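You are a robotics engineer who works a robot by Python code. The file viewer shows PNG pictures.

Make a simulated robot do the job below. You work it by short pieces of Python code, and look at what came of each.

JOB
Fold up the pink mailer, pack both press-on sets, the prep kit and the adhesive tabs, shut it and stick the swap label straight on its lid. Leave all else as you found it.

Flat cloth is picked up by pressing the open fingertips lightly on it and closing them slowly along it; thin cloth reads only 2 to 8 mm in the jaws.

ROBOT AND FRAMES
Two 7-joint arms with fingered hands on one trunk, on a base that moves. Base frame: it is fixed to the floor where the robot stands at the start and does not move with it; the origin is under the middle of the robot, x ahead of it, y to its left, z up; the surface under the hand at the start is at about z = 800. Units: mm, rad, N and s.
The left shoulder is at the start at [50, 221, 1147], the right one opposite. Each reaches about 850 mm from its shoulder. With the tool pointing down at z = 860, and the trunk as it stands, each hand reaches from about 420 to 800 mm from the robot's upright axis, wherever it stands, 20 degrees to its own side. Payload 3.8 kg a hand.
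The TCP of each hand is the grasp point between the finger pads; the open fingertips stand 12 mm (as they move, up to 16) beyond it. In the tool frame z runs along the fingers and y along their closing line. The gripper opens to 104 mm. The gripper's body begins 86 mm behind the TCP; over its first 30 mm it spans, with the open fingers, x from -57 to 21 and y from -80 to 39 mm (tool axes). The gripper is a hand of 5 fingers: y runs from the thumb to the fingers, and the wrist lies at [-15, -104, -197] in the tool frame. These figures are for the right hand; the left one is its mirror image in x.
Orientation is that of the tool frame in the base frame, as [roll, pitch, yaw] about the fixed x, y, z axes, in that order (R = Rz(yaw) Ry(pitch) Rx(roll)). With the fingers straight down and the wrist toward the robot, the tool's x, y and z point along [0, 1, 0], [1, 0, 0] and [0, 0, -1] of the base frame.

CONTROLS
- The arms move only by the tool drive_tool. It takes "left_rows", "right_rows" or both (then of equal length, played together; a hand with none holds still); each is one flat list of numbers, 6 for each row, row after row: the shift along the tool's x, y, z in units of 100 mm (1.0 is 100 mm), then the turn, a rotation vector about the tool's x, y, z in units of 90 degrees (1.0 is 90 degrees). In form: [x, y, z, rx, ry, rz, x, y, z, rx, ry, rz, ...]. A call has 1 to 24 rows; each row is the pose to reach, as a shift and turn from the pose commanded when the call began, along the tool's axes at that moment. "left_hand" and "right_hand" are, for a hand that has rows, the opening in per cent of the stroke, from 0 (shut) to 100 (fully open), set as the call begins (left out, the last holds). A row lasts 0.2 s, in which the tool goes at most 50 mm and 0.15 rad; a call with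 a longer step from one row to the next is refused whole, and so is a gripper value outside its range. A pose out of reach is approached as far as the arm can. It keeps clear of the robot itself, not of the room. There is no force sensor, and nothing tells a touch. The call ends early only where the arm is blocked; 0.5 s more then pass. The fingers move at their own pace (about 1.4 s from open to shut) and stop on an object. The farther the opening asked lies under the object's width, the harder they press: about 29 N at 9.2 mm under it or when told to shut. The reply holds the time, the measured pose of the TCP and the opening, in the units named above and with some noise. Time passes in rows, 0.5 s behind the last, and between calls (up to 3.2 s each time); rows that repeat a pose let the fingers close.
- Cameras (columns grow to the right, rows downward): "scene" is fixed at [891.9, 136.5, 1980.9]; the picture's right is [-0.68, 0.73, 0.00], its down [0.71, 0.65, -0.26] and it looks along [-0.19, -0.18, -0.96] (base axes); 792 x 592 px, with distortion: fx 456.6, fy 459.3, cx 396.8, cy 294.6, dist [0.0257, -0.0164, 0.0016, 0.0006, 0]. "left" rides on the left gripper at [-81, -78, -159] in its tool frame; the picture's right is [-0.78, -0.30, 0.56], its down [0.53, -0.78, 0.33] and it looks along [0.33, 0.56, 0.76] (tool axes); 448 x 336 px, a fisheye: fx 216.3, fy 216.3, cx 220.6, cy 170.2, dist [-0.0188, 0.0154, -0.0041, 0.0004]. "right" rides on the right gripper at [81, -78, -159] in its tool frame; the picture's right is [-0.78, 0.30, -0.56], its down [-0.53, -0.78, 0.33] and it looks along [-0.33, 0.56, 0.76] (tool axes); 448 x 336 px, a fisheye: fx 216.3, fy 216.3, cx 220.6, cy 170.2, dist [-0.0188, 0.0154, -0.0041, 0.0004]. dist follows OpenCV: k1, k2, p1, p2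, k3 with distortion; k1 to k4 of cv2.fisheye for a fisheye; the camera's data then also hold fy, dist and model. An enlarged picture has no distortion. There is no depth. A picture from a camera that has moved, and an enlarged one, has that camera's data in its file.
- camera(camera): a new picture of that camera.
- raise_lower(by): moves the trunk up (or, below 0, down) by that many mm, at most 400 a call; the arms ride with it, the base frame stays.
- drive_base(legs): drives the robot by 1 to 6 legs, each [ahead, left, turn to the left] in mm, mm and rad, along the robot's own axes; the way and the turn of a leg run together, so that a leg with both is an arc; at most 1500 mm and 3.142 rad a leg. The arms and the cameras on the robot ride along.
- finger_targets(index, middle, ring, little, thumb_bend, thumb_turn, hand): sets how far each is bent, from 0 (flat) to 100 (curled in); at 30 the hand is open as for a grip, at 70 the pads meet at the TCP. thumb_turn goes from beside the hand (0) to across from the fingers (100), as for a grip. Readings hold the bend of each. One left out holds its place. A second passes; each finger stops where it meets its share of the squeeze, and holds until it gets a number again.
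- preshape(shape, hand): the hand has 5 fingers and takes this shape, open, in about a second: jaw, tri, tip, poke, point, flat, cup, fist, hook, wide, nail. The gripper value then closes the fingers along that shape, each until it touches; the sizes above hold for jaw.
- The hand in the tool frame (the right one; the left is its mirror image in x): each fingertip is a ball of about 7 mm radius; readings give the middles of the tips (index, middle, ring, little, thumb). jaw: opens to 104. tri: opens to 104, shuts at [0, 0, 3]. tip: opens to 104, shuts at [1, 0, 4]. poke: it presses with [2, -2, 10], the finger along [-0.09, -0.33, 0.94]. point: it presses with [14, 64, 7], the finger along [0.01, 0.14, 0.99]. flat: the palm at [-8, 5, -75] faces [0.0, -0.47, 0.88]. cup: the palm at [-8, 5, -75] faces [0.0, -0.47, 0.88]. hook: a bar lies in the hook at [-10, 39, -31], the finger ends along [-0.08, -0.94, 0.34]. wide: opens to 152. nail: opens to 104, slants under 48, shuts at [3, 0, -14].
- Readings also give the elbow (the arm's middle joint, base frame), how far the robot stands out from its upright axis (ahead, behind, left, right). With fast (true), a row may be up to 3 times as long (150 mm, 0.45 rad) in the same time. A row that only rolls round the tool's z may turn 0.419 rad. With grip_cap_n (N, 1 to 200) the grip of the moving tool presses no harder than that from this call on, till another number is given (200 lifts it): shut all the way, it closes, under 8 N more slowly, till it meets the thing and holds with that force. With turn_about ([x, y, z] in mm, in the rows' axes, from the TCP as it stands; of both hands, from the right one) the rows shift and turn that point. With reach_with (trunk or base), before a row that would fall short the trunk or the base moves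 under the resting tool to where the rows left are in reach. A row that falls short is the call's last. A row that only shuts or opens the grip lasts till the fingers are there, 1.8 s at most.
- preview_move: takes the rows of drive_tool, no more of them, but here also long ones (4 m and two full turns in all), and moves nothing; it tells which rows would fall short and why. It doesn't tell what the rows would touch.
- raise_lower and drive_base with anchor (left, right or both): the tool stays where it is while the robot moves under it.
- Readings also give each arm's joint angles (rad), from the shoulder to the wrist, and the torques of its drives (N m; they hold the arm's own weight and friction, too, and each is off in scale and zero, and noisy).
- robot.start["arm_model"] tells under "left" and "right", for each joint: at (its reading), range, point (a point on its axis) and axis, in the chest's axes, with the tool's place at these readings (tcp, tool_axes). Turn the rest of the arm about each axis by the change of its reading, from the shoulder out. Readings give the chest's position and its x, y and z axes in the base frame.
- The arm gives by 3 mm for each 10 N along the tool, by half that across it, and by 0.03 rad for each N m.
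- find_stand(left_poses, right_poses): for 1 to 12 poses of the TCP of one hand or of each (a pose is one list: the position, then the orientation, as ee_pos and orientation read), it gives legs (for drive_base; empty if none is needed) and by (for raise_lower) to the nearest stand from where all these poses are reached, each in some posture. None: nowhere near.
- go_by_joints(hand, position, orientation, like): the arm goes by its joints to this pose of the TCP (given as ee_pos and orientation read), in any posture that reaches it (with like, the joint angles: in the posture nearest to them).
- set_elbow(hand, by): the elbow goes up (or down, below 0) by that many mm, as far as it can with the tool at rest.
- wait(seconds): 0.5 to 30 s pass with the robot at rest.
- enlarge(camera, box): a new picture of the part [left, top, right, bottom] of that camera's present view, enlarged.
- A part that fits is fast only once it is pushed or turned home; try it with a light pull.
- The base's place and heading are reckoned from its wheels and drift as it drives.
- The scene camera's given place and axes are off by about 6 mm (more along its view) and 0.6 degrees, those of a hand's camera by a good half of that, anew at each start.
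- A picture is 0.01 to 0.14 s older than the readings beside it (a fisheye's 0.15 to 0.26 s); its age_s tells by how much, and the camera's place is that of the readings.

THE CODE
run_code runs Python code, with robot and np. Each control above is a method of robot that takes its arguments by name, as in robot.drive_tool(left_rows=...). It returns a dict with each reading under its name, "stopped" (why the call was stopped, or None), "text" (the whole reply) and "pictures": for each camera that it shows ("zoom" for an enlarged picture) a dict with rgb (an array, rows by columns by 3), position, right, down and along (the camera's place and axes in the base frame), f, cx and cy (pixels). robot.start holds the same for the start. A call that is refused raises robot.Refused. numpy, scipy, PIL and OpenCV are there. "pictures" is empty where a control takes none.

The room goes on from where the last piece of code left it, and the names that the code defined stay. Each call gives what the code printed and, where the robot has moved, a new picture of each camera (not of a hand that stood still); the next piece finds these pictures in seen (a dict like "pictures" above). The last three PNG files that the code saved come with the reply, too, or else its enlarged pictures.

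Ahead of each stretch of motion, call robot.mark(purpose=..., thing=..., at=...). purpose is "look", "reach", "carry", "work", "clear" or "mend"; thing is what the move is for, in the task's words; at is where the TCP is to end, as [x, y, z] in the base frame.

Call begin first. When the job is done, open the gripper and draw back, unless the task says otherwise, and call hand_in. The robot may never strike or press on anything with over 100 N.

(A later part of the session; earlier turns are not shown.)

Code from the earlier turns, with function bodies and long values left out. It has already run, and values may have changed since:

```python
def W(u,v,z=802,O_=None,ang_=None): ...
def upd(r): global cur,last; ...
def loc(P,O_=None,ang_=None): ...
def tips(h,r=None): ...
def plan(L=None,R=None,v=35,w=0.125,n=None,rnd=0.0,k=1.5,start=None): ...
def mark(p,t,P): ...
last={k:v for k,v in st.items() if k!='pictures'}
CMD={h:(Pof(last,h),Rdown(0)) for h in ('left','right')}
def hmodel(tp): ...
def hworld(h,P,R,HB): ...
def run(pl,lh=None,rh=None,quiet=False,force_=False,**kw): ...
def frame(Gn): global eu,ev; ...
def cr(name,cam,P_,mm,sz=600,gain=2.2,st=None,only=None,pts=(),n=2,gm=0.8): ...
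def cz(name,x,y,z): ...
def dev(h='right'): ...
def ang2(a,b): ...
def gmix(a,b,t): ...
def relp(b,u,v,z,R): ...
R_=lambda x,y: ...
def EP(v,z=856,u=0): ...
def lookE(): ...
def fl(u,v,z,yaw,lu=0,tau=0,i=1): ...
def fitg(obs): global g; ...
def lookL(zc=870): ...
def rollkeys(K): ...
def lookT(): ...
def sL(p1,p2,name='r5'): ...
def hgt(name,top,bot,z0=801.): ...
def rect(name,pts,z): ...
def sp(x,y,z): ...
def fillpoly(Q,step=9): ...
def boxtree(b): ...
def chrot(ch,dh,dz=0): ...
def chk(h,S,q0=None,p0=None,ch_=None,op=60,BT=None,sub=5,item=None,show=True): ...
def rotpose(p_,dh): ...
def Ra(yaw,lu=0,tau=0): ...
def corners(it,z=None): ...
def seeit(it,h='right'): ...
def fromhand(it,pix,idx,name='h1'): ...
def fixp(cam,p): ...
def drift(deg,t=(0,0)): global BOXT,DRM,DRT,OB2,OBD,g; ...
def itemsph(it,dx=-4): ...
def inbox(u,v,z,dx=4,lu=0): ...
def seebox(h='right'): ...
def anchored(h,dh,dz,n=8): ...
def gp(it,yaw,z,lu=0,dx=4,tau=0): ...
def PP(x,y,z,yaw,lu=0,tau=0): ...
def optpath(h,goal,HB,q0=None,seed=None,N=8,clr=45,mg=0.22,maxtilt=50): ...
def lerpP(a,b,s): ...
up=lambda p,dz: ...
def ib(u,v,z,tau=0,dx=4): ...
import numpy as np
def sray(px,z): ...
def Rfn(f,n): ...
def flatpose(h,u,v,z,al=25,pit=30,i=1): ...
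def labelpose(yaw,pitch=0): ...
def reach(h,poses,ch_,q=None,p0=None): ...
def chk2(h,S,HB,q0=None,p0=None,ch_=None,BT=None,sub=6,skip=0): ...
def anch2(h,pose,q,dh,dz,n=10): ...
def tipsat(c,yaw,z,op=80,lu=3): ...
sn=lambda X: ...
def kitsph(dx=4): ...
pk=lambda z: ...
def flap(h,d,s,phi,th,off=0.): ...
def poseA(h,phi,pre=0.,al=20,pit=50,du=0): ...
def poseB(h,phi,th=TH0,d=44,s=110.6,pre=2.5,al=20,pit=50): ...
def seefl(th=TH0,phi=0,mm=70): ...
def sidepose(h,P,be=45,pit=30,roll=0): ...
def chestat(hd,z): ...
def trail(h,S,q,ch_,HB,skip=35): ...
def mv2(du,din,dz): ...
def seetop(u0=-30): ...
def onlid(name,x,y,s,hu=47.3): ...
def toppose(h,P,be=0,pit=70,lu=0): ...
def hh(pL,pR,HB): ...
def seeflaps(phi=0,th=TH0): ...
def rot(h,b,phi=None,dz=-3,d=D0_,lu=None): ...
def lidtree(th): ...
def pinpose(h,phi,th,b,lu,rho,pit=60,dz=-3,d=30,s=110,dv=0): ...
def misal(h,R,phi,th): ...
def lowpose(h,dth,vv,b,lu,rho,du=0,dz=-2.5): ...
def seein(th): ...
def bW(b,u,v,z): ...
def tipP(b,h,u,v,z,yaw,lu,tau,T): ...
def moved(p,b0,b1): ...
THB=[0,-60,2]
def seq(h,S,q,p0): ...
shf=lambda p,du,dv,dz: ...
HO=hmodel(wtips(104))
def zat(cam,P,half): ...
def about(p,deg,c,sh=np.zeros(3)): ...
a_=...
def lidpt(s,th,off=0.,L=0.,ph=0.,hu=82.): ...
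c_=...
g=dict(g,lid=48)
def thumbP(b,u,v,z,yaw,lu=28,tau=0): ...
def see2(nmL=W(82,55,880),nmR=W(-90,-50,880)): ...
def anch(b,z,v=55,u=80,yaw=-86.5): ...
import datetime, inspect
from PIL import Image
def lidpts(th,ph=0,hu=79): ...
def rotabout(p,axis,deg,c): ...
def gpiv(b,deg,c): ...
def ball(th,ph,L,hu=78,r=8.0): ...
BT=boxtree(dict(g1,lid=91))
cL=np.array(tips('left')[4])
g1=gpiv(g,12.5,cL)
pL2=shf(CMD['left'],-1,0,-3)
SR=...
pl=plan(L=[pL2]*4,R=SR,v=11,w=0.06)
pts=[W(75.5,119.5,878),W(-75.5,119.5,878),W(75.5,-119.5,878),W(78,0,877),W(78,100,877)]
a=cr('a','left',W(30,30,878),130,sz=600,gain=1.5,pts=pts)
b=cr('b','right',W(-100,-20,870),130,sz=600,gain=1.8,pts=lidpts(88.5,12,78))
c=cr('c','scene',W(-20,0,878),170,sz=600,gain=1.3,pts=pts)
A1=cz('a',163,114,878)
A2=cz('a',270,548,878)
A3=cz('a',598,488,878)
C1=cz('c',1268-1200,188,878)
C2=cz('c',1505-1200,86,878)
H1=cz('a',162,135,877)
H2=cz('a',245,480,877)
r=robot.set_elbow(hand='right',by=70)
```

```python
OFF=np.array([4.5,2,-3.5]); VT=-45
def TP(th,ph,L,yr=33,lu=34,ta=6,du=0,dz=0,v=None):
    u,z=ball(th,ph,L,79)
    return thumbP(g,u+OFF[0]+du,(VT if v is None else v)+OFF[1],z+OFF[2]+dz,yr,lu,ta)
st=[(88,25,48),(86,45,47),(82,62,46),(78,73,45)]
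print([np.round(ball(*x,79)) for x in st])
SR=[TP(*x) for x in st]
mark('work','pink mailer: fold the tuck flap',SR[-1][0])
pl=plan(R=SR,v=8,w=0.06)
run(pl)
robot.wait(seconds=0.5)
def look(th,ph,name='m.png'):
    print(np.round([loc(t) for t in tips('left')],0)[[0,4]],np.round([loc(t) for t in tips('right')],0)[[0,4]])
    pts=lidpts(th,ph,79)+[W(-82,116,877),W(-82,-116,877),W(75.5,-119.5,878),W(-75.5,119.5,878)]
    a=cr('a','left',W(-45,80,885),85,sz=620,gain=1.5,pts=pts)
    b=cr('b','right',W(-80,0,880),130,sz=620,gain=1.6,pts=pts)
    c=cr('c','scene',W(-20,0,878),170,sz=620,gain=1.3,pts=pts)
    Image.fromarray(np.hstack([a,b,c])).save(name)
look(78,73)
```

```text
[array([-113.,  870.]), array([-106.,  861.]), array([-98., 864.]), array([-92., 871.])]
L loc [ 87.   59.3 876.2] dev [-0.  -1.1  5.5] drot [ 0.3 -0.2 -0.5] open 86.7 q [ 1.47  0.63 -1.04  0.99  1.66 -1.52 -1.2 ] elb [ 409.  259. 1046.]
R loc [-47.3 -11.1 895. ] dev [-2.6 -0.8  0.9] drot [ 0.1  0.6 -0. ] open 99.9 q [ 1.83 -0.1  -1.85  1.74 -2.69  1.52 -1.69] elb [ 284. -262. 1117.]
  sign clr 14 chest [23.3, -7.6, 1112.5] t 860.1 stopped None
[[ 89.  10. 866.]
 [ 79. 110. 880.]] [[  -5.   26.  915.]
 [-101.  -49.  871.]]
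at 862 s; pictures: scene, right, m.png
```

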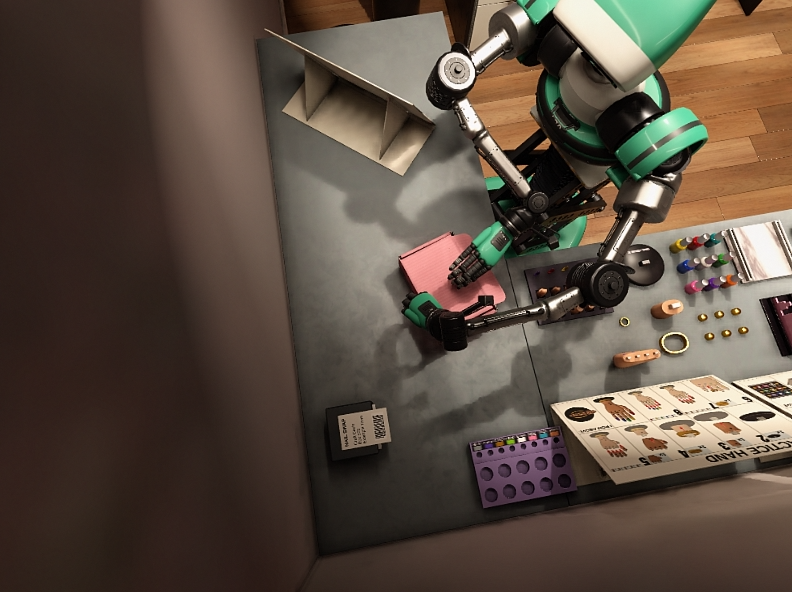

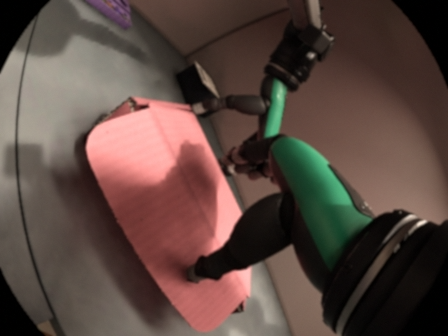

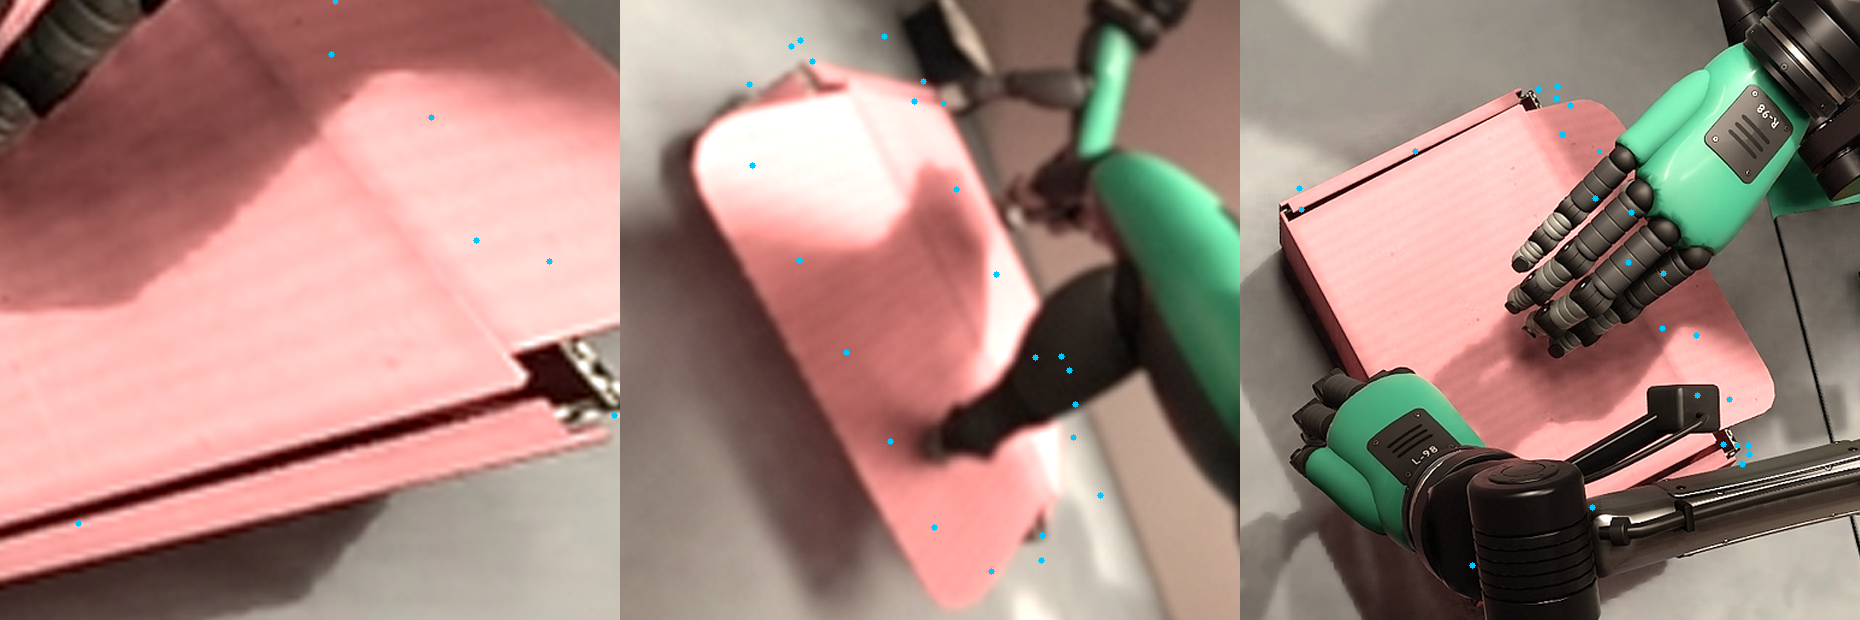

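```python
def refit():
    global a_,c_
    pts=[W(75.5,119.5,878),W(-75.5,119.5,878),W(75.5,-119.5,878),W(78,0,877),W(78,100,877)]
    a_=cr('fa','left',W(30,30,878),130,sz=900,gain=1.5,pts=pts)
    c_=cr('fc','scene',W(0,-40,878),130,sz=900,gain=1.3,pts=pts)
    Image.fromarray(np.hstack([a_,c_])).save('f.png')
refit()
```

```text
at 865 s; pictures: f.png
```

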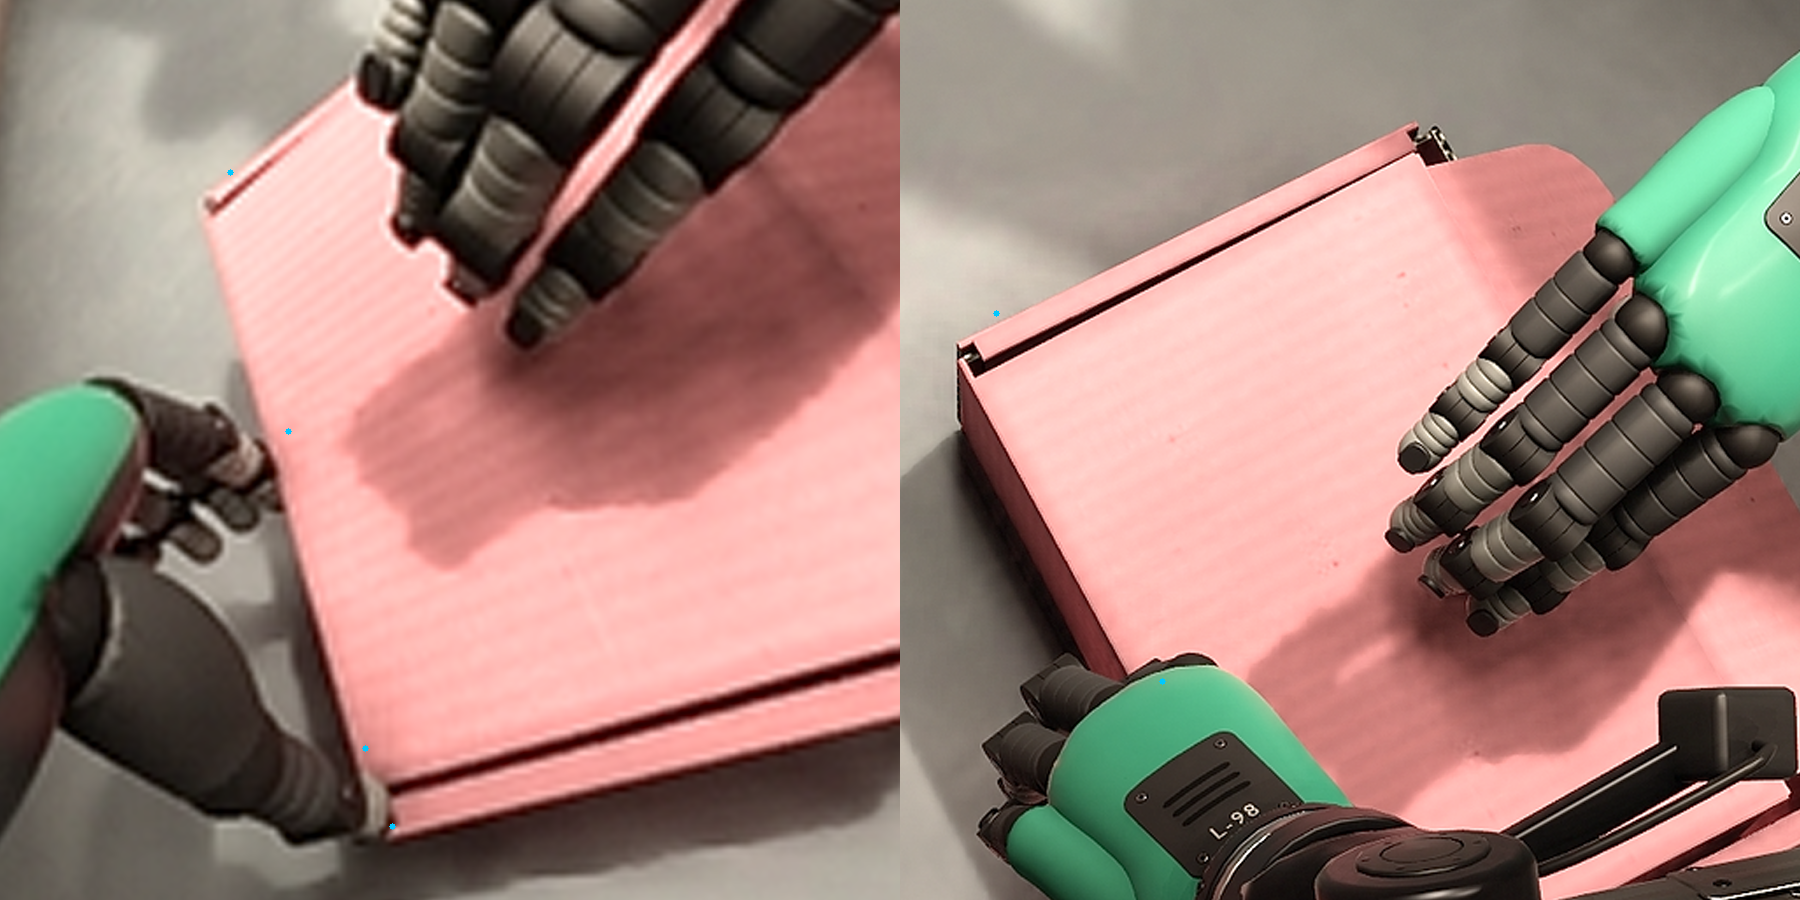

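```python
A1=cz('fa',204,197,878);A2=cz('fa',388,838,878);C1=cz('fc',957-900,343,878);C2=cz('fc',1416-900,123,878)
fitg([((75.5,-119.),C1),((75.5,-119.),A1),((75.5,119.),A2),((75.5,119.),A2)]);frame(g)
print(g['x'],g['y'],g['th'])
print(np.round([loc(x) for x in (A1,A2,C1,C2,cz('fc',1428-900,165,879),cz('fc',1452-900,155,877),cz('fc',975-900,375,877))],1))
print(np.round([loc(t) for t in tips('left')],0)[[0,4]],np.round([loc(t) for t in tips('right')],0)[[0,4]])
print(loc(CMD['right'][0]+CMD['right'][1]@np.array(THB)),last['right_bend'])
BT=boxtree(dict(g,lid=94))
for yr,lu_,ta in [(30,34,6),(22,34,6),(22,34,14),(30,34,14),(15,34,10),(22,28,6)]:
    print(yr,lu_,ta,end=' ')
    chk2('right',[TP(*x,yr=yr,lu=lu_,ta=ta,v=-52) for x in [(86,45,47),(75,79,45),(60,102,45)]],HO,BT=BT)
```

```text
dth 2.91 moved [ 8.1 -1.1] res [0.3 1.1 0.4 0.4]
568.7394444331117 8.508316156981476 -20.320700208377783
[[  75.5 -120.1  878. ]
 [  75.5  119.4  878. ]
 [  75.5 -118.7  878. ]
 [ -75.7 -118.3  878. ]
 [ -72.1 -104.8  879. ]
 [ -80.5 -105.   877. ]
 [  75.2 -108.   877. ]]
[[ 82.   7. 866.]
 [ 76. 108. 880.]] [[ -12.   28.  915.]
 [-112.  -42.  871.]]
[-97.29 -36.98 867.17] [31.0, 30.0, 30.0, 30.0, 8.0, 97.0]
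30 34 6 right e0 m0.12 s13/277 b40/-8 d328 | e0 m0.12 s14/269 b43/-7 d323 | e0 m0.15 s17/259 b61/-5 d314 [ 1.89 -0.   -1.81  1.75 -2.67  1.43 -1.74] elb [ 278. -291. 1136.]
22 34 6 right e0 m0.10 s11/283 b42/-8 d328 | e0 m0.10 s12/274 b45/-6 d328 | e0 m0.12 s14/264 b63/-5 d319 [ 1.87 -0.02 -1.8   1.74 -2.7   1.53 -1.64] elb [ 280. -287. 1129.]
22 34 14 right e0 m0.16 s19/294 b39/-8 d327 | e0 m0.18 s23/301 b42/-7 d325 | e0 m0.20 s23/292 b60/-5 d316 [ 1.87 -0.11 -1.8   1.63 -2.63  1.62 -1.72] elb [ 284. -259. 1129.]
30 34 14 right e0 m0.17 s19/293 b36/-7 d327 | e0 m0.21 s23/296 b39/-7 d319 | e0 m0.23 s23/287 b58/-5 d309 [ 1.89 -0.1  -1.81  1.64 -2.6   1.53 -1.83] elb [ 283. -263. 1135.]
15 34 10 right e0 m0.12 s16/293 b42/-9 d328 | e0 m0.12 s16/293 b45/-6 d333 | e0 m0.14 s16/283 b64/-5 d325 [ 1.84 -0.08 -1.79  1.67 -2.69  1.66 -1.59] elb [ 283. -269. 1123.]
22 28 6 right e0 m0.16 s9/275 b41/-8 d327 | e0 m0.19 s10/267 b44/-5 d323 | e0 m0.21 s12/259 b64/-5 d313 [ 1.85  0.   -1.75  1.7  -2.6   1.48 -1.7 ] elb [ 279. -292. 1126.]
at 865 s; pictures: none, as the robot has not moved
```

```python
print(last['right_fingertips'],last['right_opening'],last['right_joint torques'])
pts=lidpts(88.5,30,75.5)
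b=cr('b','right',W(-90,0,870),130,sz=900,gain=1.4,pts=pts)
c=cr('c','right',np.array(tips('right')[4])+[0,0,20],50,sz=900,gain=2.5)
Image.fromarray(np.hstack([b,c])).save('m.png')
```

```text
[[6.2, 59.5, 2.4], [-10.5, 59.0, 4.1], [-27.1, 59.3, 0.2], [-43.4, 57.0, -19.3], [-0.3, -69.9, -5.5]] 99.9 [12.7, 1.26, 6.47, -1.55, -1.46, 0.4, 0.18]
at 868 s; pictures: m.png
```

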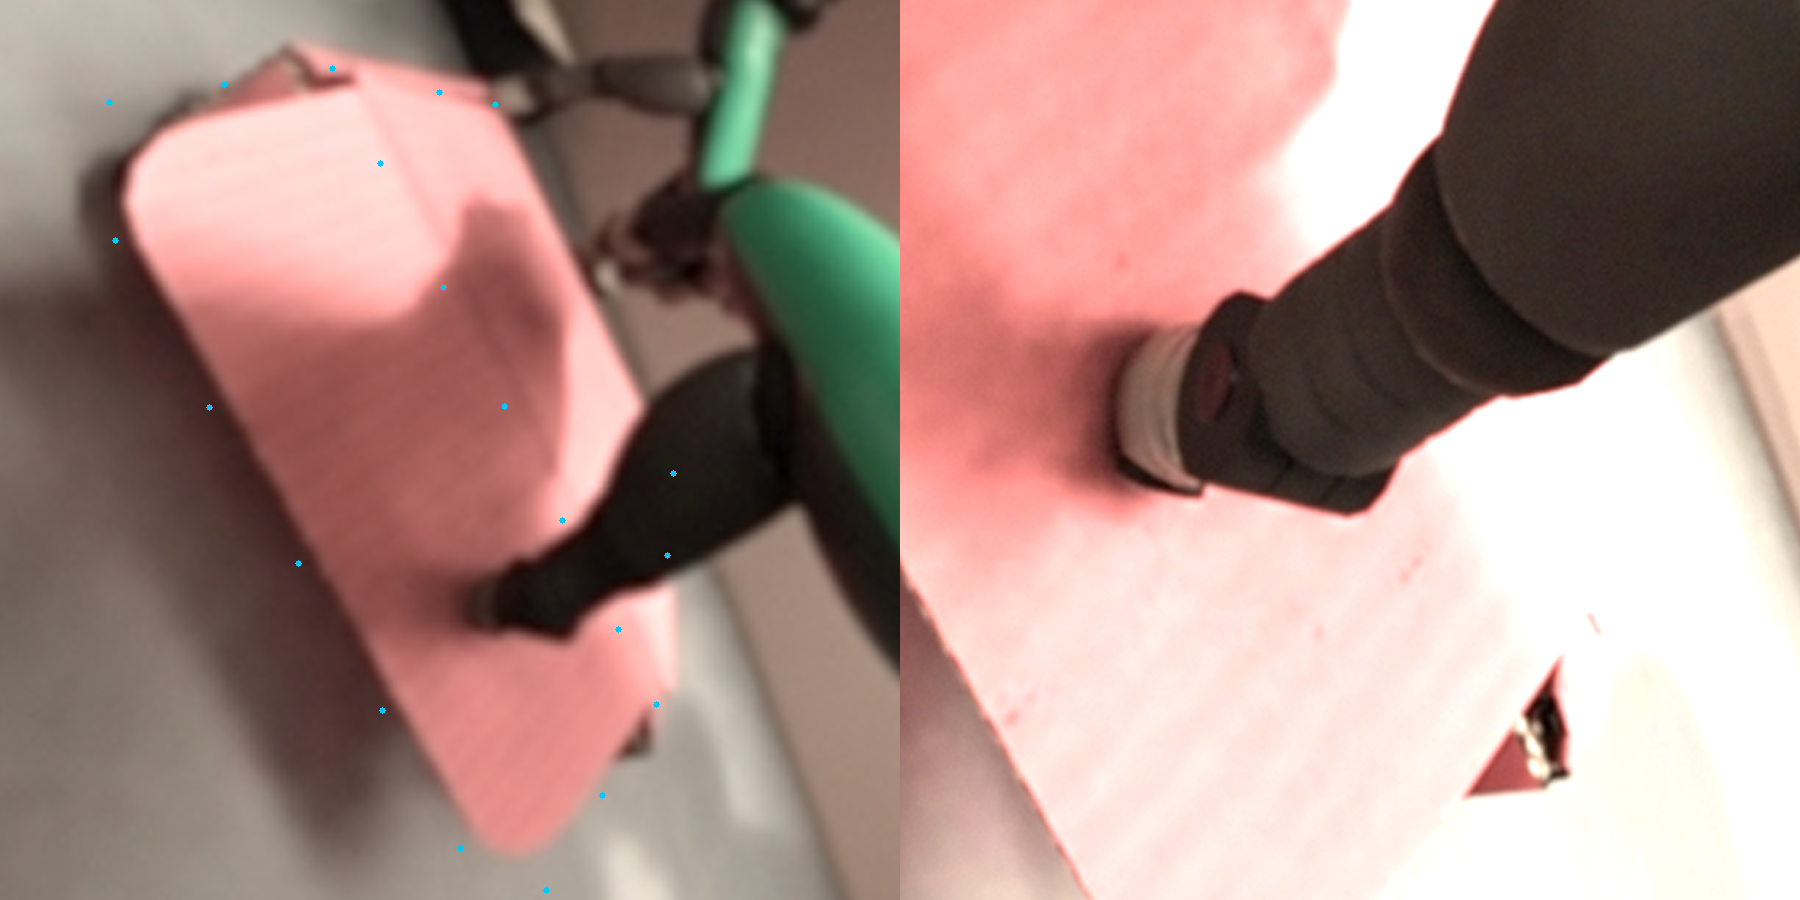

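```python
HU=75.5; VT=-40
def TP(th,ph,L,yr=27,lu=34,ta=13,du=0,dz=0,v=None):
    u,z=ball(th,ph,L,HU)
    return thumbP(g,u+OFF[0]+du,(VT if v is None else v)+OFF[1],z+OFF[2]+dz,yr,lu,ta)
print([np.round(ball(*x,HU)) for x in [(88,32,42),(87,45,44),(85,56,45),(80,70,45),(75,80,45),(70,88,45),(65,95,45),(60,103,45)]])
OFF=np.array([10,3,-4.]); p1=TP(87,42,44,yr=29,ta=9)
OFF=np.array([6,2,-2.]); p2=TP(85,56,45)
mark('work','pink mailer: fold the tuck flap',p2[0])
pl=plan(R=[p1,p2],v=5,w=0.035)
run(pl,rh=94,grip_cap_n=60)
robot.wait(seconds=0.5)
print(last['right_fingertips'],last['right_bend'])
def look(th,ph,name='m.png'):
    print(np.round([loc(t) for t in tips('left')],0)[[0,4]],np.round([loc(t) for t in tips('right')],0)[[0,4]],'cmd',np.round(loc(CMD['right'][0]+CMD['right'][1]@np.array(THB))))
    pts=lidpts(th,ph,HU)+[W(-81,116,877),W(-81,-116,877),W(75.5,-119.5,878),W(-75.5,119.5,878)]
    a=cr('a','left',W(-45,80,885),85,sz=620,gain=1.5,pts=pts)
    b=cr('b','right',W(-80,0,880),130,sz=620,gain=1.4,pts=pts)
    c=cr('c','scene',W(-20,0,878),170,sz=620,gain=1.3,pts=pts)
    Image.fromarray(np.hstack([a,b,c])).save(name)
look(85,56)
```

```text
[array([-110.,  867.]), array([-107.,  860.]), array([-103.,  859.]), array([-97., 866.]), array([-91., 876.]), array([-85., 887.]), array([-79., 898.]), array([-71., 908.])]
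L loc [ 81.5  56.9 875.9] dev [-0.4 -0.4  5.2] drot [ 0.1 -0.1  0. ] open 84.3 q [ 1.47  0.64 -1.04  0.99  1.66 -1.52 -1.19] elb [ 411.  260. 1042.]
R loc [-54.   -9.2 887.1] dev [-3.2  1.8  4. ] drot [-0.2  0.7 -0.2] open 90.2 q [ 1.64 -0.14 -1.75  1.65 -2.83  1.68 -1.83] elb [ 285. -254. 1066.]
  sign clr 14 chest [23.6, -7.0, 1111.3] t 869.8 stopped None
[[5.7, 55.6, 4.4], [-10.5, 55.6, 3.5], [-27.2, 56.3, 0.2], [-43.5, 54.8, -18.5], [-2.2, -56.2, 0.8]] [33.0, 32.0, 33.0, 34.0, 38.0, 99.0]
[[ 83.  11. 866.]
 [ 76. 111. 881.]] [[ -9.  19. 903.]
 [-98. -36. 865.]] cmd [-97. -38. 857.]
at 872 s; pictures: scene, right, m.png
```

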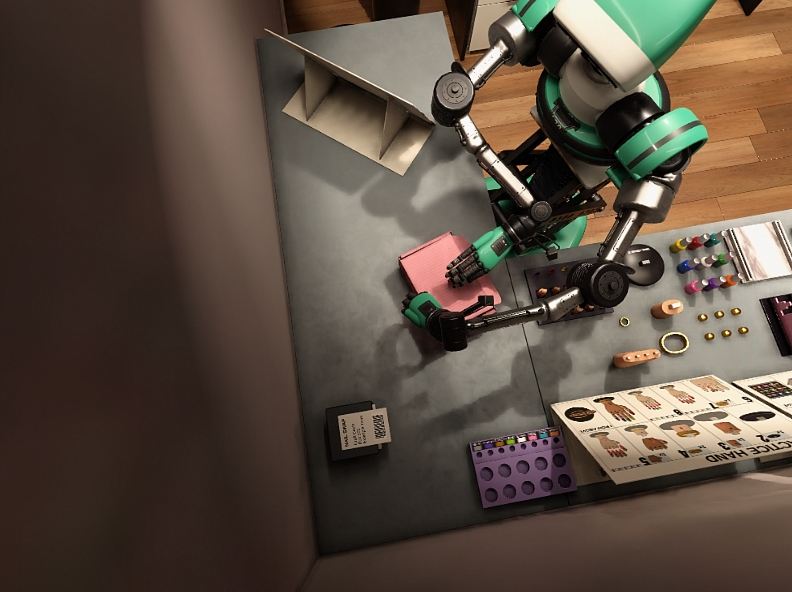

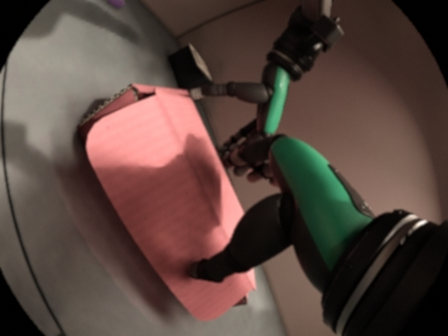

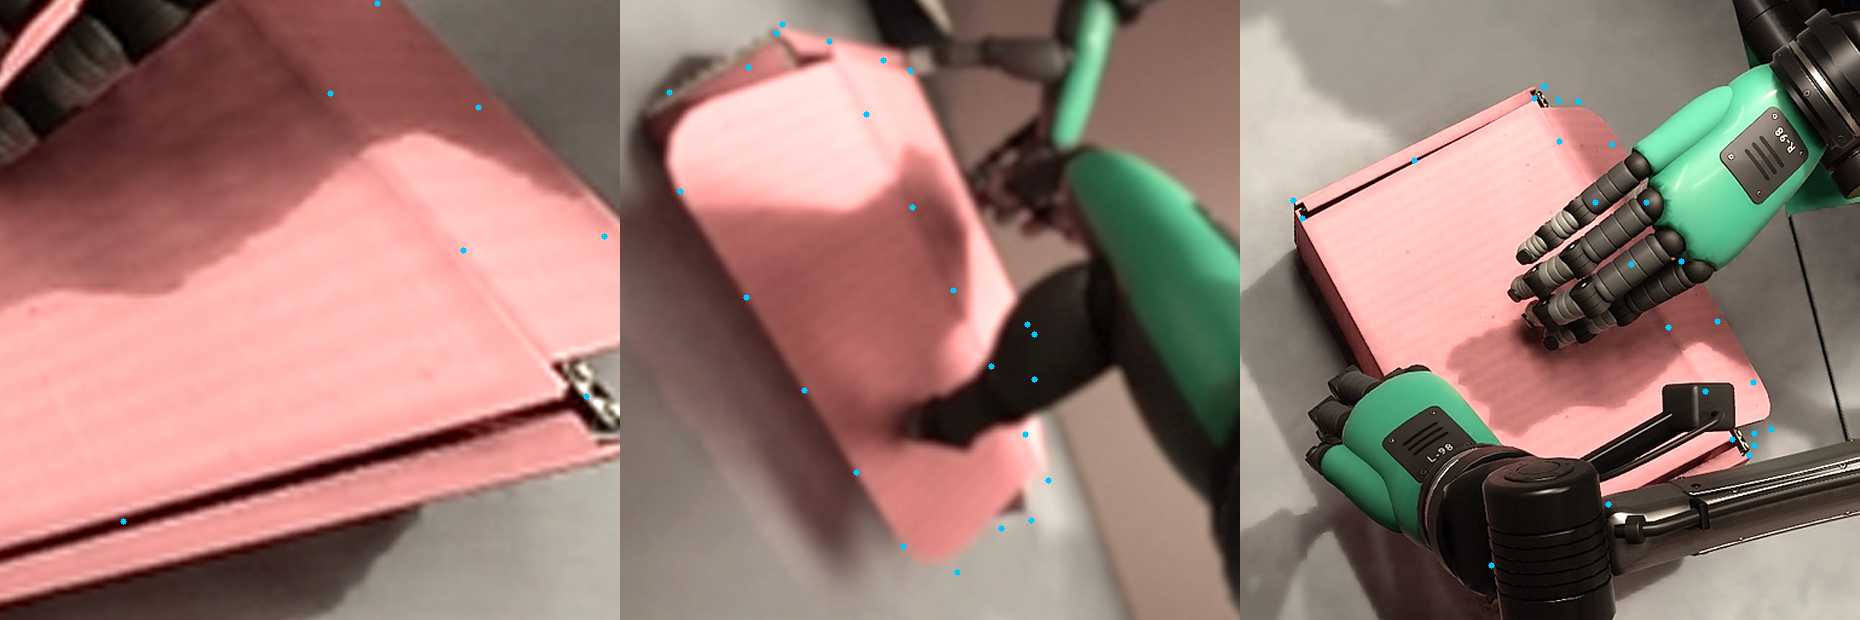

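```python
OFF=np.array([0.,-1,-4.]); VT=-36
st=[(81,69,39),(75,81,39),(68,92,39),(60,104,39),(57,110,39)]
print([np.round(ball(*x,HU)) for x in st],[np.round(lidpt(145,x[0],0,67,x[1],HU)) for x in st])
for yr,lu_,ta in [(27,34,13),(27,34,19),(27,28,19)]:
    chk2('right',[TP(*x,yr=yr,lu=lu_,ta=ta) for x in st],HO,BT=BT)
print(last['right_joint torques'])
a=cr('a','scene',np.array([320,-280,1070.]),130,sz=700,gain=1.3)
Image.fromarray(a).save('m.png')
```

```text
[array([-94., 869.]), array([-88., 881.]), array([-80., 896.]), array([-69., 913.]), array([-63., 919.])] [array([-101.,  841.]), array([-92., 852.]), array([-82., 867.]), array([-69., 884.]), array([-61., 890.])]
right e0 m0.02 s14/311 b38/-7 d322 | e0 m0.03 s14/307 b47/-7 d318 | e0 m0.05 s13/303 b60/-7 d314 | e0 m0.07 s13/299 b76/8 d309 | e0 m0.09 s14/297 b93/23 d306 [ 1.72 -0.1  -1.66  1.6  -2.77  1.62 -1.94] elb [ 284. -261. 1091.]
right e0 m0.03 s16/315 b37/-7 d320 | e0 m0.07 s29/320 b43/-7 d316 | e0 m0.08 s29/322 b57/-7 d312 | e0 m0.10 s28/320 b73/8 d306 | e0 m0.12 s28/318 b90/23 d303 [ 1.73 -0.18 -1.67  1.51 -2.74  1.68 -1.99] elb [ 286. -240. 1092.]
right e0 m0.04 s16/314 b37/-8 d316 | e0 m0.15 s27/320 b43/-7 d312 | e0 m0.16 s27/318 b57/-7 d307 | e0 m0.18 s27/315 b74/8 d301 | e0 m0.20 s27/314 b89/23 d298 [ 1.72 -0.17 -1.62  1.47 -2.66  1.65 -2.05] elb [ 286. -242. 1090.]
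[9.75, 0.26, 3.92, -0.7, -0.64, -0.18, 0.43]
at 874 s; pictures: m.png
```

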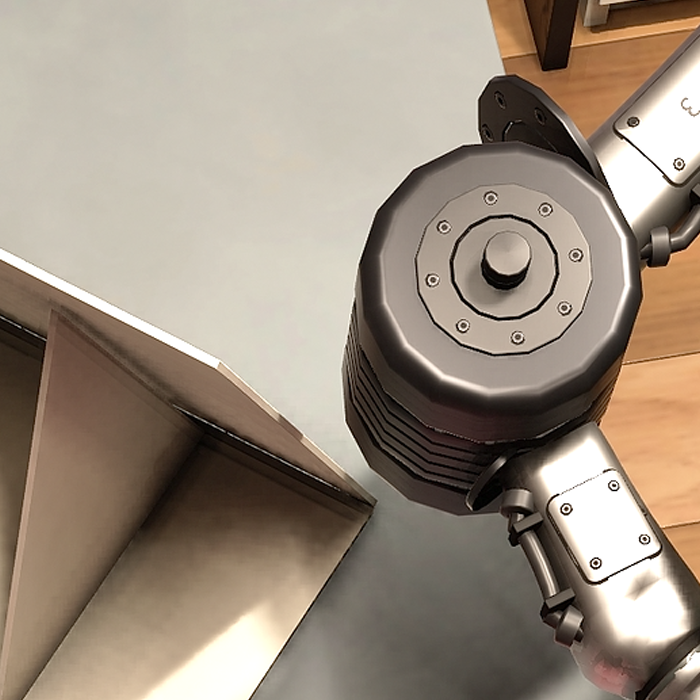

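```python
SR=[TP(82,67,39,ta=14),TP(76,80,39,ta=16,lu=33),TP(69,91,39,ta=18,lu=32)]
mark('work','pink mailer: fold the tuck flap and raise it over the front wall',SR[-1][0])
pl=plan(R=SR,v=6,w=0.035)
run(pl)
robot.wait(seconds=0.5)
print(last['right_fingertips'],last['right_bend'])
look(69,91)
```

```text
L loc [ 83.7  56.4 874.6] dev [ 1.8 -1.   3.9] drot [ 0.2 -0.1 -0. ] open 84.8 q [ 1.47  0.64 -1.04  0.99  1.66 -1.52 -1.19] elb [ 411.  260. 1042.]
R loc [-31.6 -10.9 912.7] dev [ 0.3 -0.4 -0.2] drot [-0.2  0.2 -0.1] open 88.1 q [ 1.69 -0.18 -1.69  1.54 -2.74  1.69 -1.95] elb [ 283. -242. 1083.]
  sign clr 24 chest [23.4, -7.5, 1113.1] t 876.4 stopped None
[[5.7, 55.6, 4.4], [-10.5, 55.6, 3.5], [-27.2, 56.3, 0.2], [-43.5, 54.8, -18.5], [0.2, -52.9, 2.3]] [33.0, 32.0, 33.0, 34.0, 38.0, 98.0]
[[ 86.  10. 864.]
 [ 78. 110. 879.]] [[ 15.  17. 926.]
 [-75. -34. 892.]] cmd [-81. -37. 890.]
at 878 s; pictures: scene, right, m.png
```

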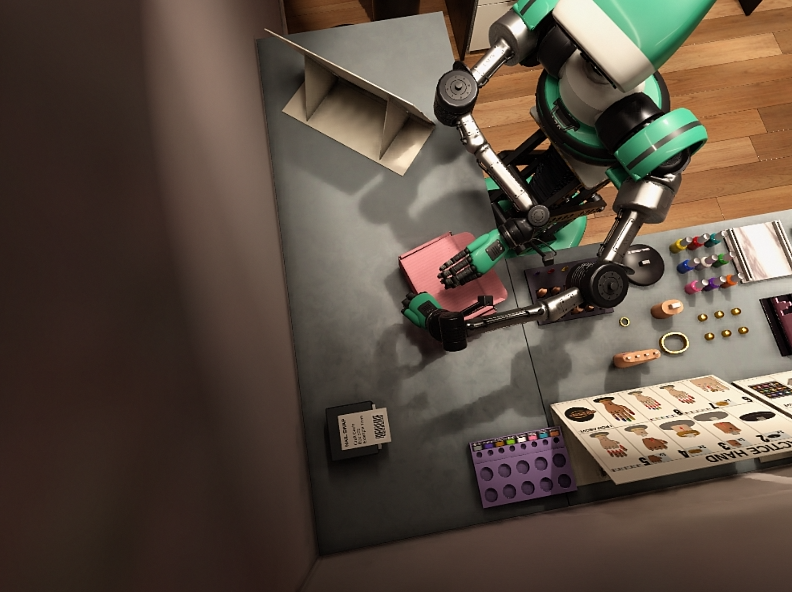

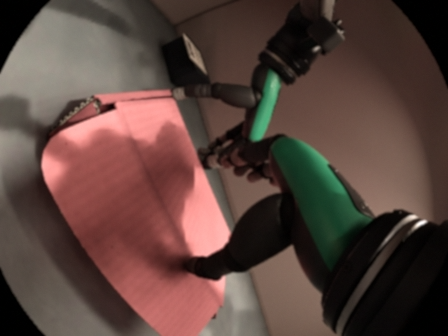

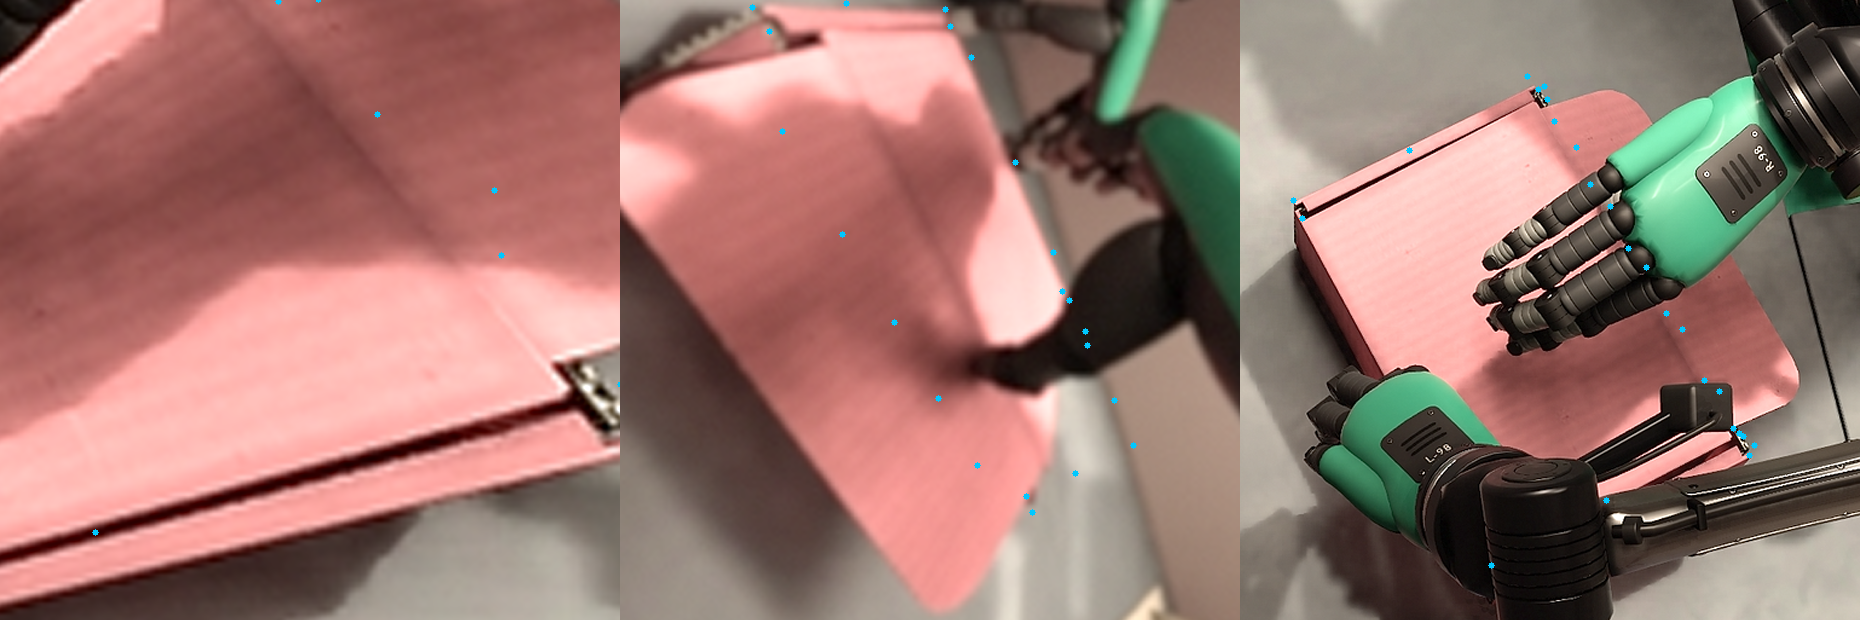

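```python
def ray2(nm,x,y):
    A=loc(cz(nm,x,y,850));B=loc(cz(nm,x,y,900)); return A[[0,2]],B[[0,2]],A[1],B[1]
def tri2(*obs):
    M=[];b=[]
    for o in obs:
        A,B,_,_=ray2(*o); d=B-A; n=np.array([-d[1],d[0]]);n/=np.linalg.norm(n); M.append(n);b.append(n@A)
    s=np.linalg.lstsq(np.array(M),np.array(b),rcond=None)[0]
    return np.round(s,1),np.round(np.array(M)@s-np.array(b),1)
print('edge',tri2(('b',680-620,290),('b',800-620,450),('b',900-620,582),('c',1790-1240,352),('c',1750-1240,275),('c',1640-1240,105)))
print('crease',tri2(('b',830-620,60),('b',900-620,175),('a',540,350),('a',330,115),('c',1545-1240,110),('c',1700-1240,370)))
print(lidpt(145,88,0,67,25,HU))
refit()
```

```text
edge (array([-130.6,  860.8]), array([-0. , -0.1,  0.1,  0.5, -2.3,  1.7]))
crease (array([-70.2, 886.6]), array([-1.4,  1.7,  1.1,  2.6, -1.2, -2.6]))
(np.float64(-131.08549509908238), np.float64(854.8814414130813))
at 881 s; pictures: f.png
```

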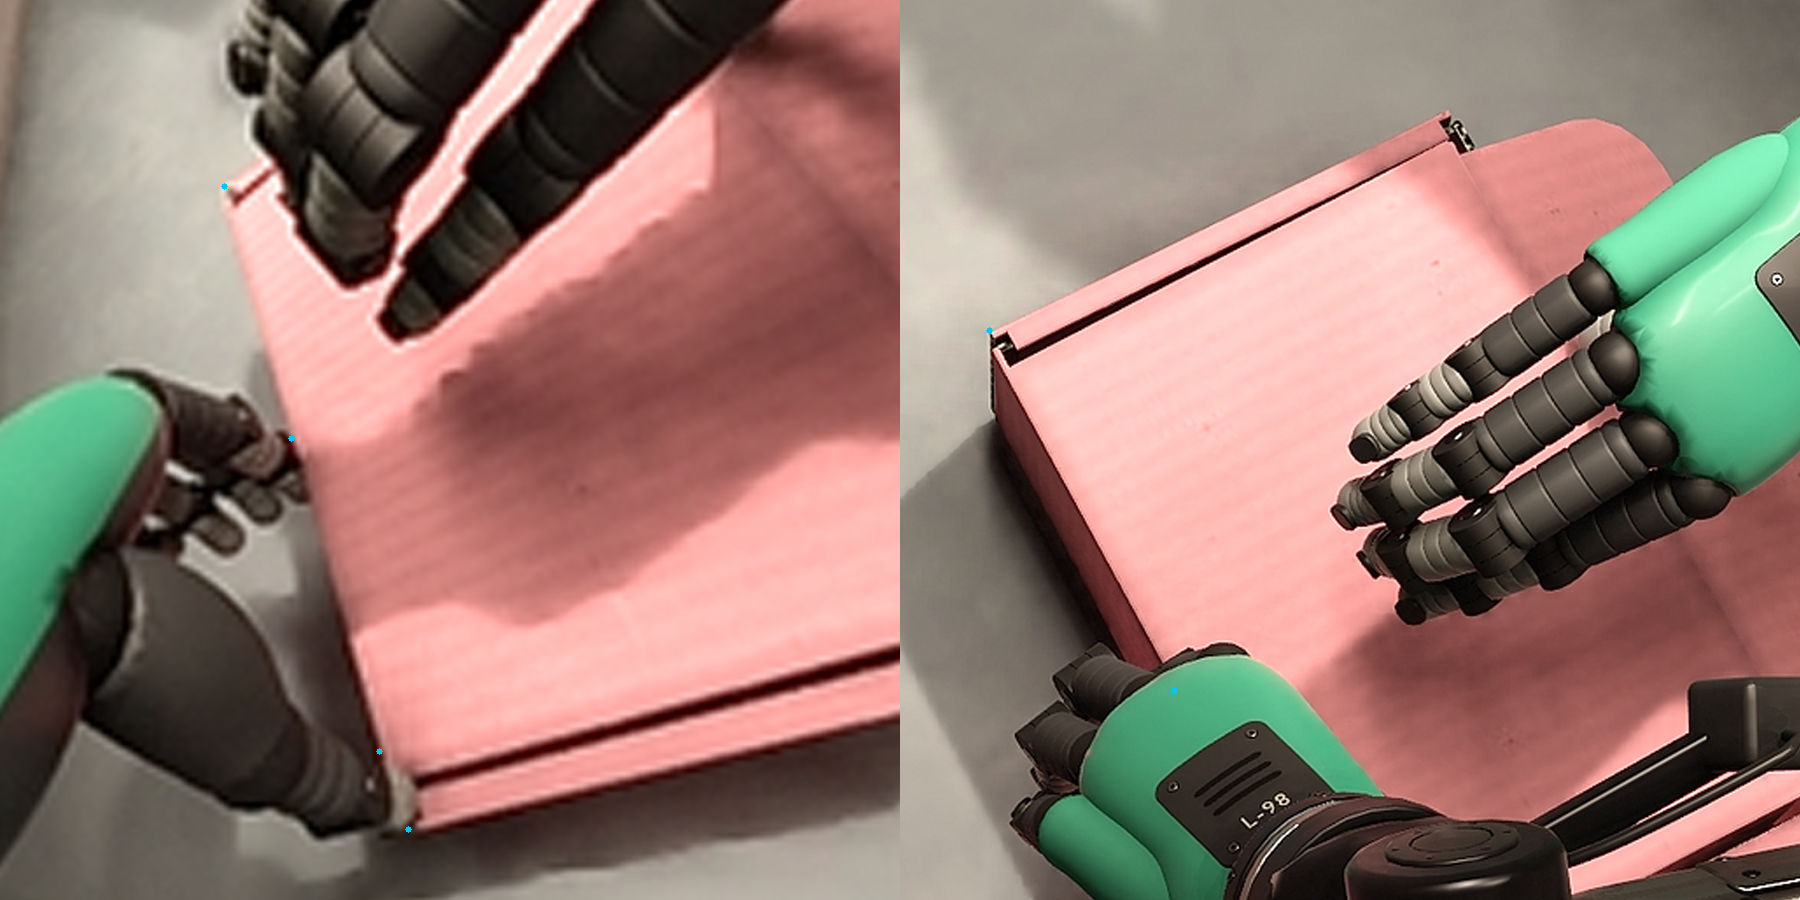

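```python
TH2=[0,-53,2]
def TB(u,v,z,yr,lu,ta): return tipP(g,'right',u,v,z,yr,lu,ta,TH2)
def inv2(u,z,hu=None):
    hu=HU if hu is None else hu
    du,dz=hu-u,z-876; r=np.hypot(du,dz); ph=np.degrees(np.arccos(np.clip((r*r-145**2-66**2)/(2*145*66),-1,1)))
    return round(90-np.degrees(np.arctan2(dz,du))-np.degrees(np.arcsin(66*np.sin(np.radians(ph))/r))),round(ph)
BT=boxtree(dict(g,lid=92))
for yr,ta,vv in [(26,6,-5),(32,4,-5),(26,10,-15)]:
    S1=[TB(-88,-30,901,27,35,15),TB(-122,-14,882,yr,40,ta+3),TB(-145,vv,866,yr,43,ta),TB(-144,vv,853,yr,43,ta)]
    S2=[TB(-133,vv,851,yr,43,ta),TB(-119,vv,846,yr,43,ta),TB(-105,vv,853,yr,43,ta),TB(-98,vv,870,yr,41,ta),TB(-92,vv,888,yr,39,ta),TB(-75,vv,893,yr,37,ta),TB(-54,vv,892,yr,35,ta)]
    chk2('right',S1+S2,HO,BT=BT)
    for p in S1[2:]+S2:
        t=loc(p[0]+p[1]@np.array(TH2)); i=loc(p[0]+p[1]@np.array([5.7,55.6,4.4])); th_,ph_=inv2(t[0]+2,t[2]+10)
        zl=876+(HU-i[0])/np.tan(np.radians(th_)) 
        print('  ',np.round(t[[0,2]]),th_,ph_,'index',np.round(i),'clr',round((i[2]-zl)*np.sin(np.radians(th_))-8),end=';')
    print()
```

```text
right e0 m0.07 s24/319 b65/-3 d313 | e0 m0.00 s24/322 b52/-6 d329 | e0 m0.00 s34/339 b44/-2 d354 | e0 m0.00 s48/344 b31/19 d368 | e0 m0.00 s47/344 b25/14 d357 | e0 m0.00 s45/340 b17/4 d344 | e0 m0.00 s41/333 b18/-8 d332 | e0 m0.01 s37/327 b27/-9 d326 | e0 m0.06 s34/320 b45/-6 d322 | e0 m0.10 s31/311 b62/-6 d306 | e0 m0.13 s27/302 b68/-6 d287 [ 1.83 -0.16 -1.83  1.56 -2.71  1.46 -1.69] elb [ 285. -246. 1119.]
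   [-145.  866.] 90 0 index [-70.  47. 925.] clr 41;   [-144.  853.] 93 0 index [-69.  47. 912.] clr 36;   [-133.  851.] 87 24 index [-58.  47. 910.] clr 19;   [-119.  846.] 81 51 index [-44.  47. 905.] clr 2;   [-105.  853.] 74 70 index [-30.  47. 912.] clr -2;   [-98. 870.] 67 78 index [-21.  47. 926.] clr 1;   [-92. 888.] 59 83 index [-13.  47. 942.] clr 3;   [-75. 893.] 54 98 index [  6.  47. 944.] clr 6;   [-54. 892.] 51 116 index [ 28.  47. 940.] clr 12;
right e0 m0.07 s24/319 b65/-3 d313 | e0 m0.00 s21/320 b52/-6 d328 | e0 m0.00 s27/327 b43/-2 d353 | e0 m0.00 s41/333 b31/15 d368 | e0 m0.00 s41/333 b25/13 d358 | e0 m0.00 s40/328 b17/4 d345 | e0 m0.00 s37/322 b17/-8 d333 | e0 m0.01 s33/315 b26/-9 d326 | e0 m0.06 s32/309 b44/-6 d322 | e0 m0.11 s29/300 b61/-6 d306 | e0 m0.15 s26/291 b67/-6 d286 [ 1.87 -0.13 -1.85  1.6  -2.69  1.35 -1.73] elb [ 284. -255. 1129.]
   [-145.  866.] 90 0 index [-75.  57. 922.] clr 38;   [-144.  853.] 93 0 index [-74.  57. 909.] clr 33;   [-133.  851.] 87 24 index [-63.  57. 907.] clr 16;   [-119.  846.] 81 51 index [-49.  57. 902.] clr -2;   [-105.  853.] 74 70 index [-35.  57. 909.] clr -7;   [-98. 870.] 67 78 index [-26.  57. 923.] clr -4;   [-92. 888.] 59 83 index [-19.  57. 939.] clr -3;   [-75. 893.] 54 98 index [  0.  57. 941.] clr 1;   [-54. 892.] 51 116 index [ 23.  57. 938.] clr 7;
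right e0 m0.07 s24/319 b65/-3 d313 | e0 m0.00 s26/324 b51/-7 d328 | e0 m0.00 s42/343 b42/-2 d352 | e0 m0.00 s48/345 b30/16 d369 | e0 m0.00 s47/342 b24/13 d359 | e0 m0.00 s44/336 b16/3 d347 | e0 m0.00 s41/335 b17/-8 d335 | e0 m0.01 s36/331 b25/-10 d329 | e0 m0.06 s33/325 b43/-7 d325 | e0 m0.10 s30/315 b61/-6 d309 | e0 m0.13 s27/306 b67/-5 d290 [ 1.8  -0.16 -1.8   1.55 -2.71  1.52 -1.76] elb [ 286. -244. 1111.]
   [-145.  866.] 90 0 index [-68.  37. 922.] clr 38;   [-144.  853.] 93 0 index [-67.  37. 909.] clr 33;   [-133.  851.] 87 24 index [-56.  37. 907.] clr 17;   [-119.  846.] 81 51 index [-42.  37. 902.] clr 0;   [-105.  853.] 74 70 index [-28.  37. 909.] clr -4;   [-98. 870.] 67 78 index [-19.  37. 924.] clr -1;   [-92. 888.] 59 83 index [-11.  37. 939.] clr 1;   [-75. 893.] 54 98 index [  8.  37. 941.] clr 5;   [-54. 892.] 51 116 index [ 31.  37. 937.] clr 11;
at 881 s; pictures: none, as the robot has not moved
```

```python
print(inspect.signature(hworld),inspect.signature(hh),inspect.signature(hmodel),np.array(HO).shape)
IT=np.array([6,80,-2.])
for yr,ta,vv in [(20,10,-12),(24,8,-15)]:
    S1=[TB(-88,-30,901,26,33,16),TB(-122,-18,882,yr,35,ta+3),TB(-145,vv,866,yr,37,ta),TB(-144,vv,853,yr,37,ta)]
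    S2=[TB(-133,vv,851,yr,37,ta),TB(-119,vv,846,yr,37,ta),TB(-105,vv,853,yr,37,ta),TB(-98,vv,870,yr,36,ta),TB(-92,vv,888,yr,35,ta),TB(-75,vv,893,yr,34,ta),TB(-58,vv,892,yr,33,ta)]
    chk2('right',S1+S2,HO,BT=BT)
    for p in S1[3:]+S2:
        t=loc(p[0]+p[1]@np.array(TH2)); i=loc(p[0]+p[1]@IT); th_,ph_=inv2(t[0]+2,t[2]+10)
        zl=876+(HU-i[0])/np.tan(np.radians(th_)) 
        print('  ',np.round(t[[0,2]]),th_,ph_,'idx',np.round(i),'clr',round((i[2]-zl)*np.sin(np.radians(th_))-8),end=';')
    p=S2[-1]
    print('\nhh',hh(CMD['left'],p,HO),hh(CMD['left'],(p[0]+p[1]@np.array([0,22,-5]),p[1]),HO))
```

```text
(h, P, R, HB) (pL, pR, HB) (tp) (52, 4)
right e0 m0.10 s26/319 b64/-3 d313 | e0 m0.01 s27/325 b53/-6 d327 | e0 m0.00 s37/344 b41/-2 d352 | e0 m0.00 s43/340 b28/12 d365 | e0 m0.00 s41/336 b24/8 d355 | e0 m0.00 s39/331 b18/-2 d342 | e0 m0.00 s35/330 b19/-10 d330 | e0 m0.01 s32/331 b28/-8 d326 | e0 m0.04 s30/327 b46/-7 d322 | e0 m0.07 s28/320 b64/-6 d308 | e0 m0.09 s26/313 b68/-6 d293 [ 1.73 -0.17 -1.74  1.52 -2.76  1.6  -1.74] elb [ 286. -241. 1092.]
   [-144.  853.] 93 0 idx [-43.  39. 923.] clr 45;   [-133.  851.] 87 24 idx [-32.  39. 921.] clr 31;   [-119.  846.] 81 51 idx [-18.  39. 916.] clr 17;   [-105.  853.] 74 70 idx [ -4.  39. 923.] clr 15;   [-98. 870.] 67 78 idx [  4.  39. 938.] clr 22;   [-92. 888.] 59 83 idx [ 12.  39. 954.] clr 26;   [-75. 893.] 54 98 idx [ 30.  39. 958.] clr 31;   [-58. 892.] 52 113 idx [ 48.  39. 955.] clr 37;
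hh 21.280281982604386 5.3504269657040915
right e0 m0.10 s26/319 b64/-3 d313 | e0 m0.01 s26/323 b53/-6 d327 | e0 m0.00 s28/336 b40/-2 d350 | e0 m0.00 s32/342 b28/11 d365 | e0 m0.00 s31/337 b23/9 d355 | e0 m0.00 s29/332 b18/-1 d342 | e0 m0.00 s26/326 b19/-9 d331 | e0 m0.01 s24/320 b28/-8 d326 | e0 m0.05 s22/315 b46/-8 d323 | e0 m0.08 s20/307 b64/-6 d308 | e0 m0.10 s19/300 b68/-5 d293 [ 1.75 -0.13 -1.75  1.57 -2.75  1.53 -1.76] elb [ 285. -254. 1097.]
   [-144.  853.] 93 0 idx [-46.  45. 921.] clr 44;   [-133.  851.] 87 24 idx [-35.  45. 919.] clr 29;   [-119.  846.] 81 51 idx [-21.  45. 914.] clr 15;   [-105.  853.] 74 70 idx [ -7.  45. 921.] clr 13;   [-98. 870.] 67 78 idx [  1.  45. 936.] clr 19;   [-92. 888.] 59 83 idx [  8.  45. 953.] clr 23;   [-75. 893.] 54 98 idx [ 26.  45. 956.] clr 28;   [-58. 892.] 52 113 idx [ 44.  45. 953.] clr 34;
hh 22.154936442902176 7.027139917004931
at 881 s; pictures: none, as the robot has not moved
```

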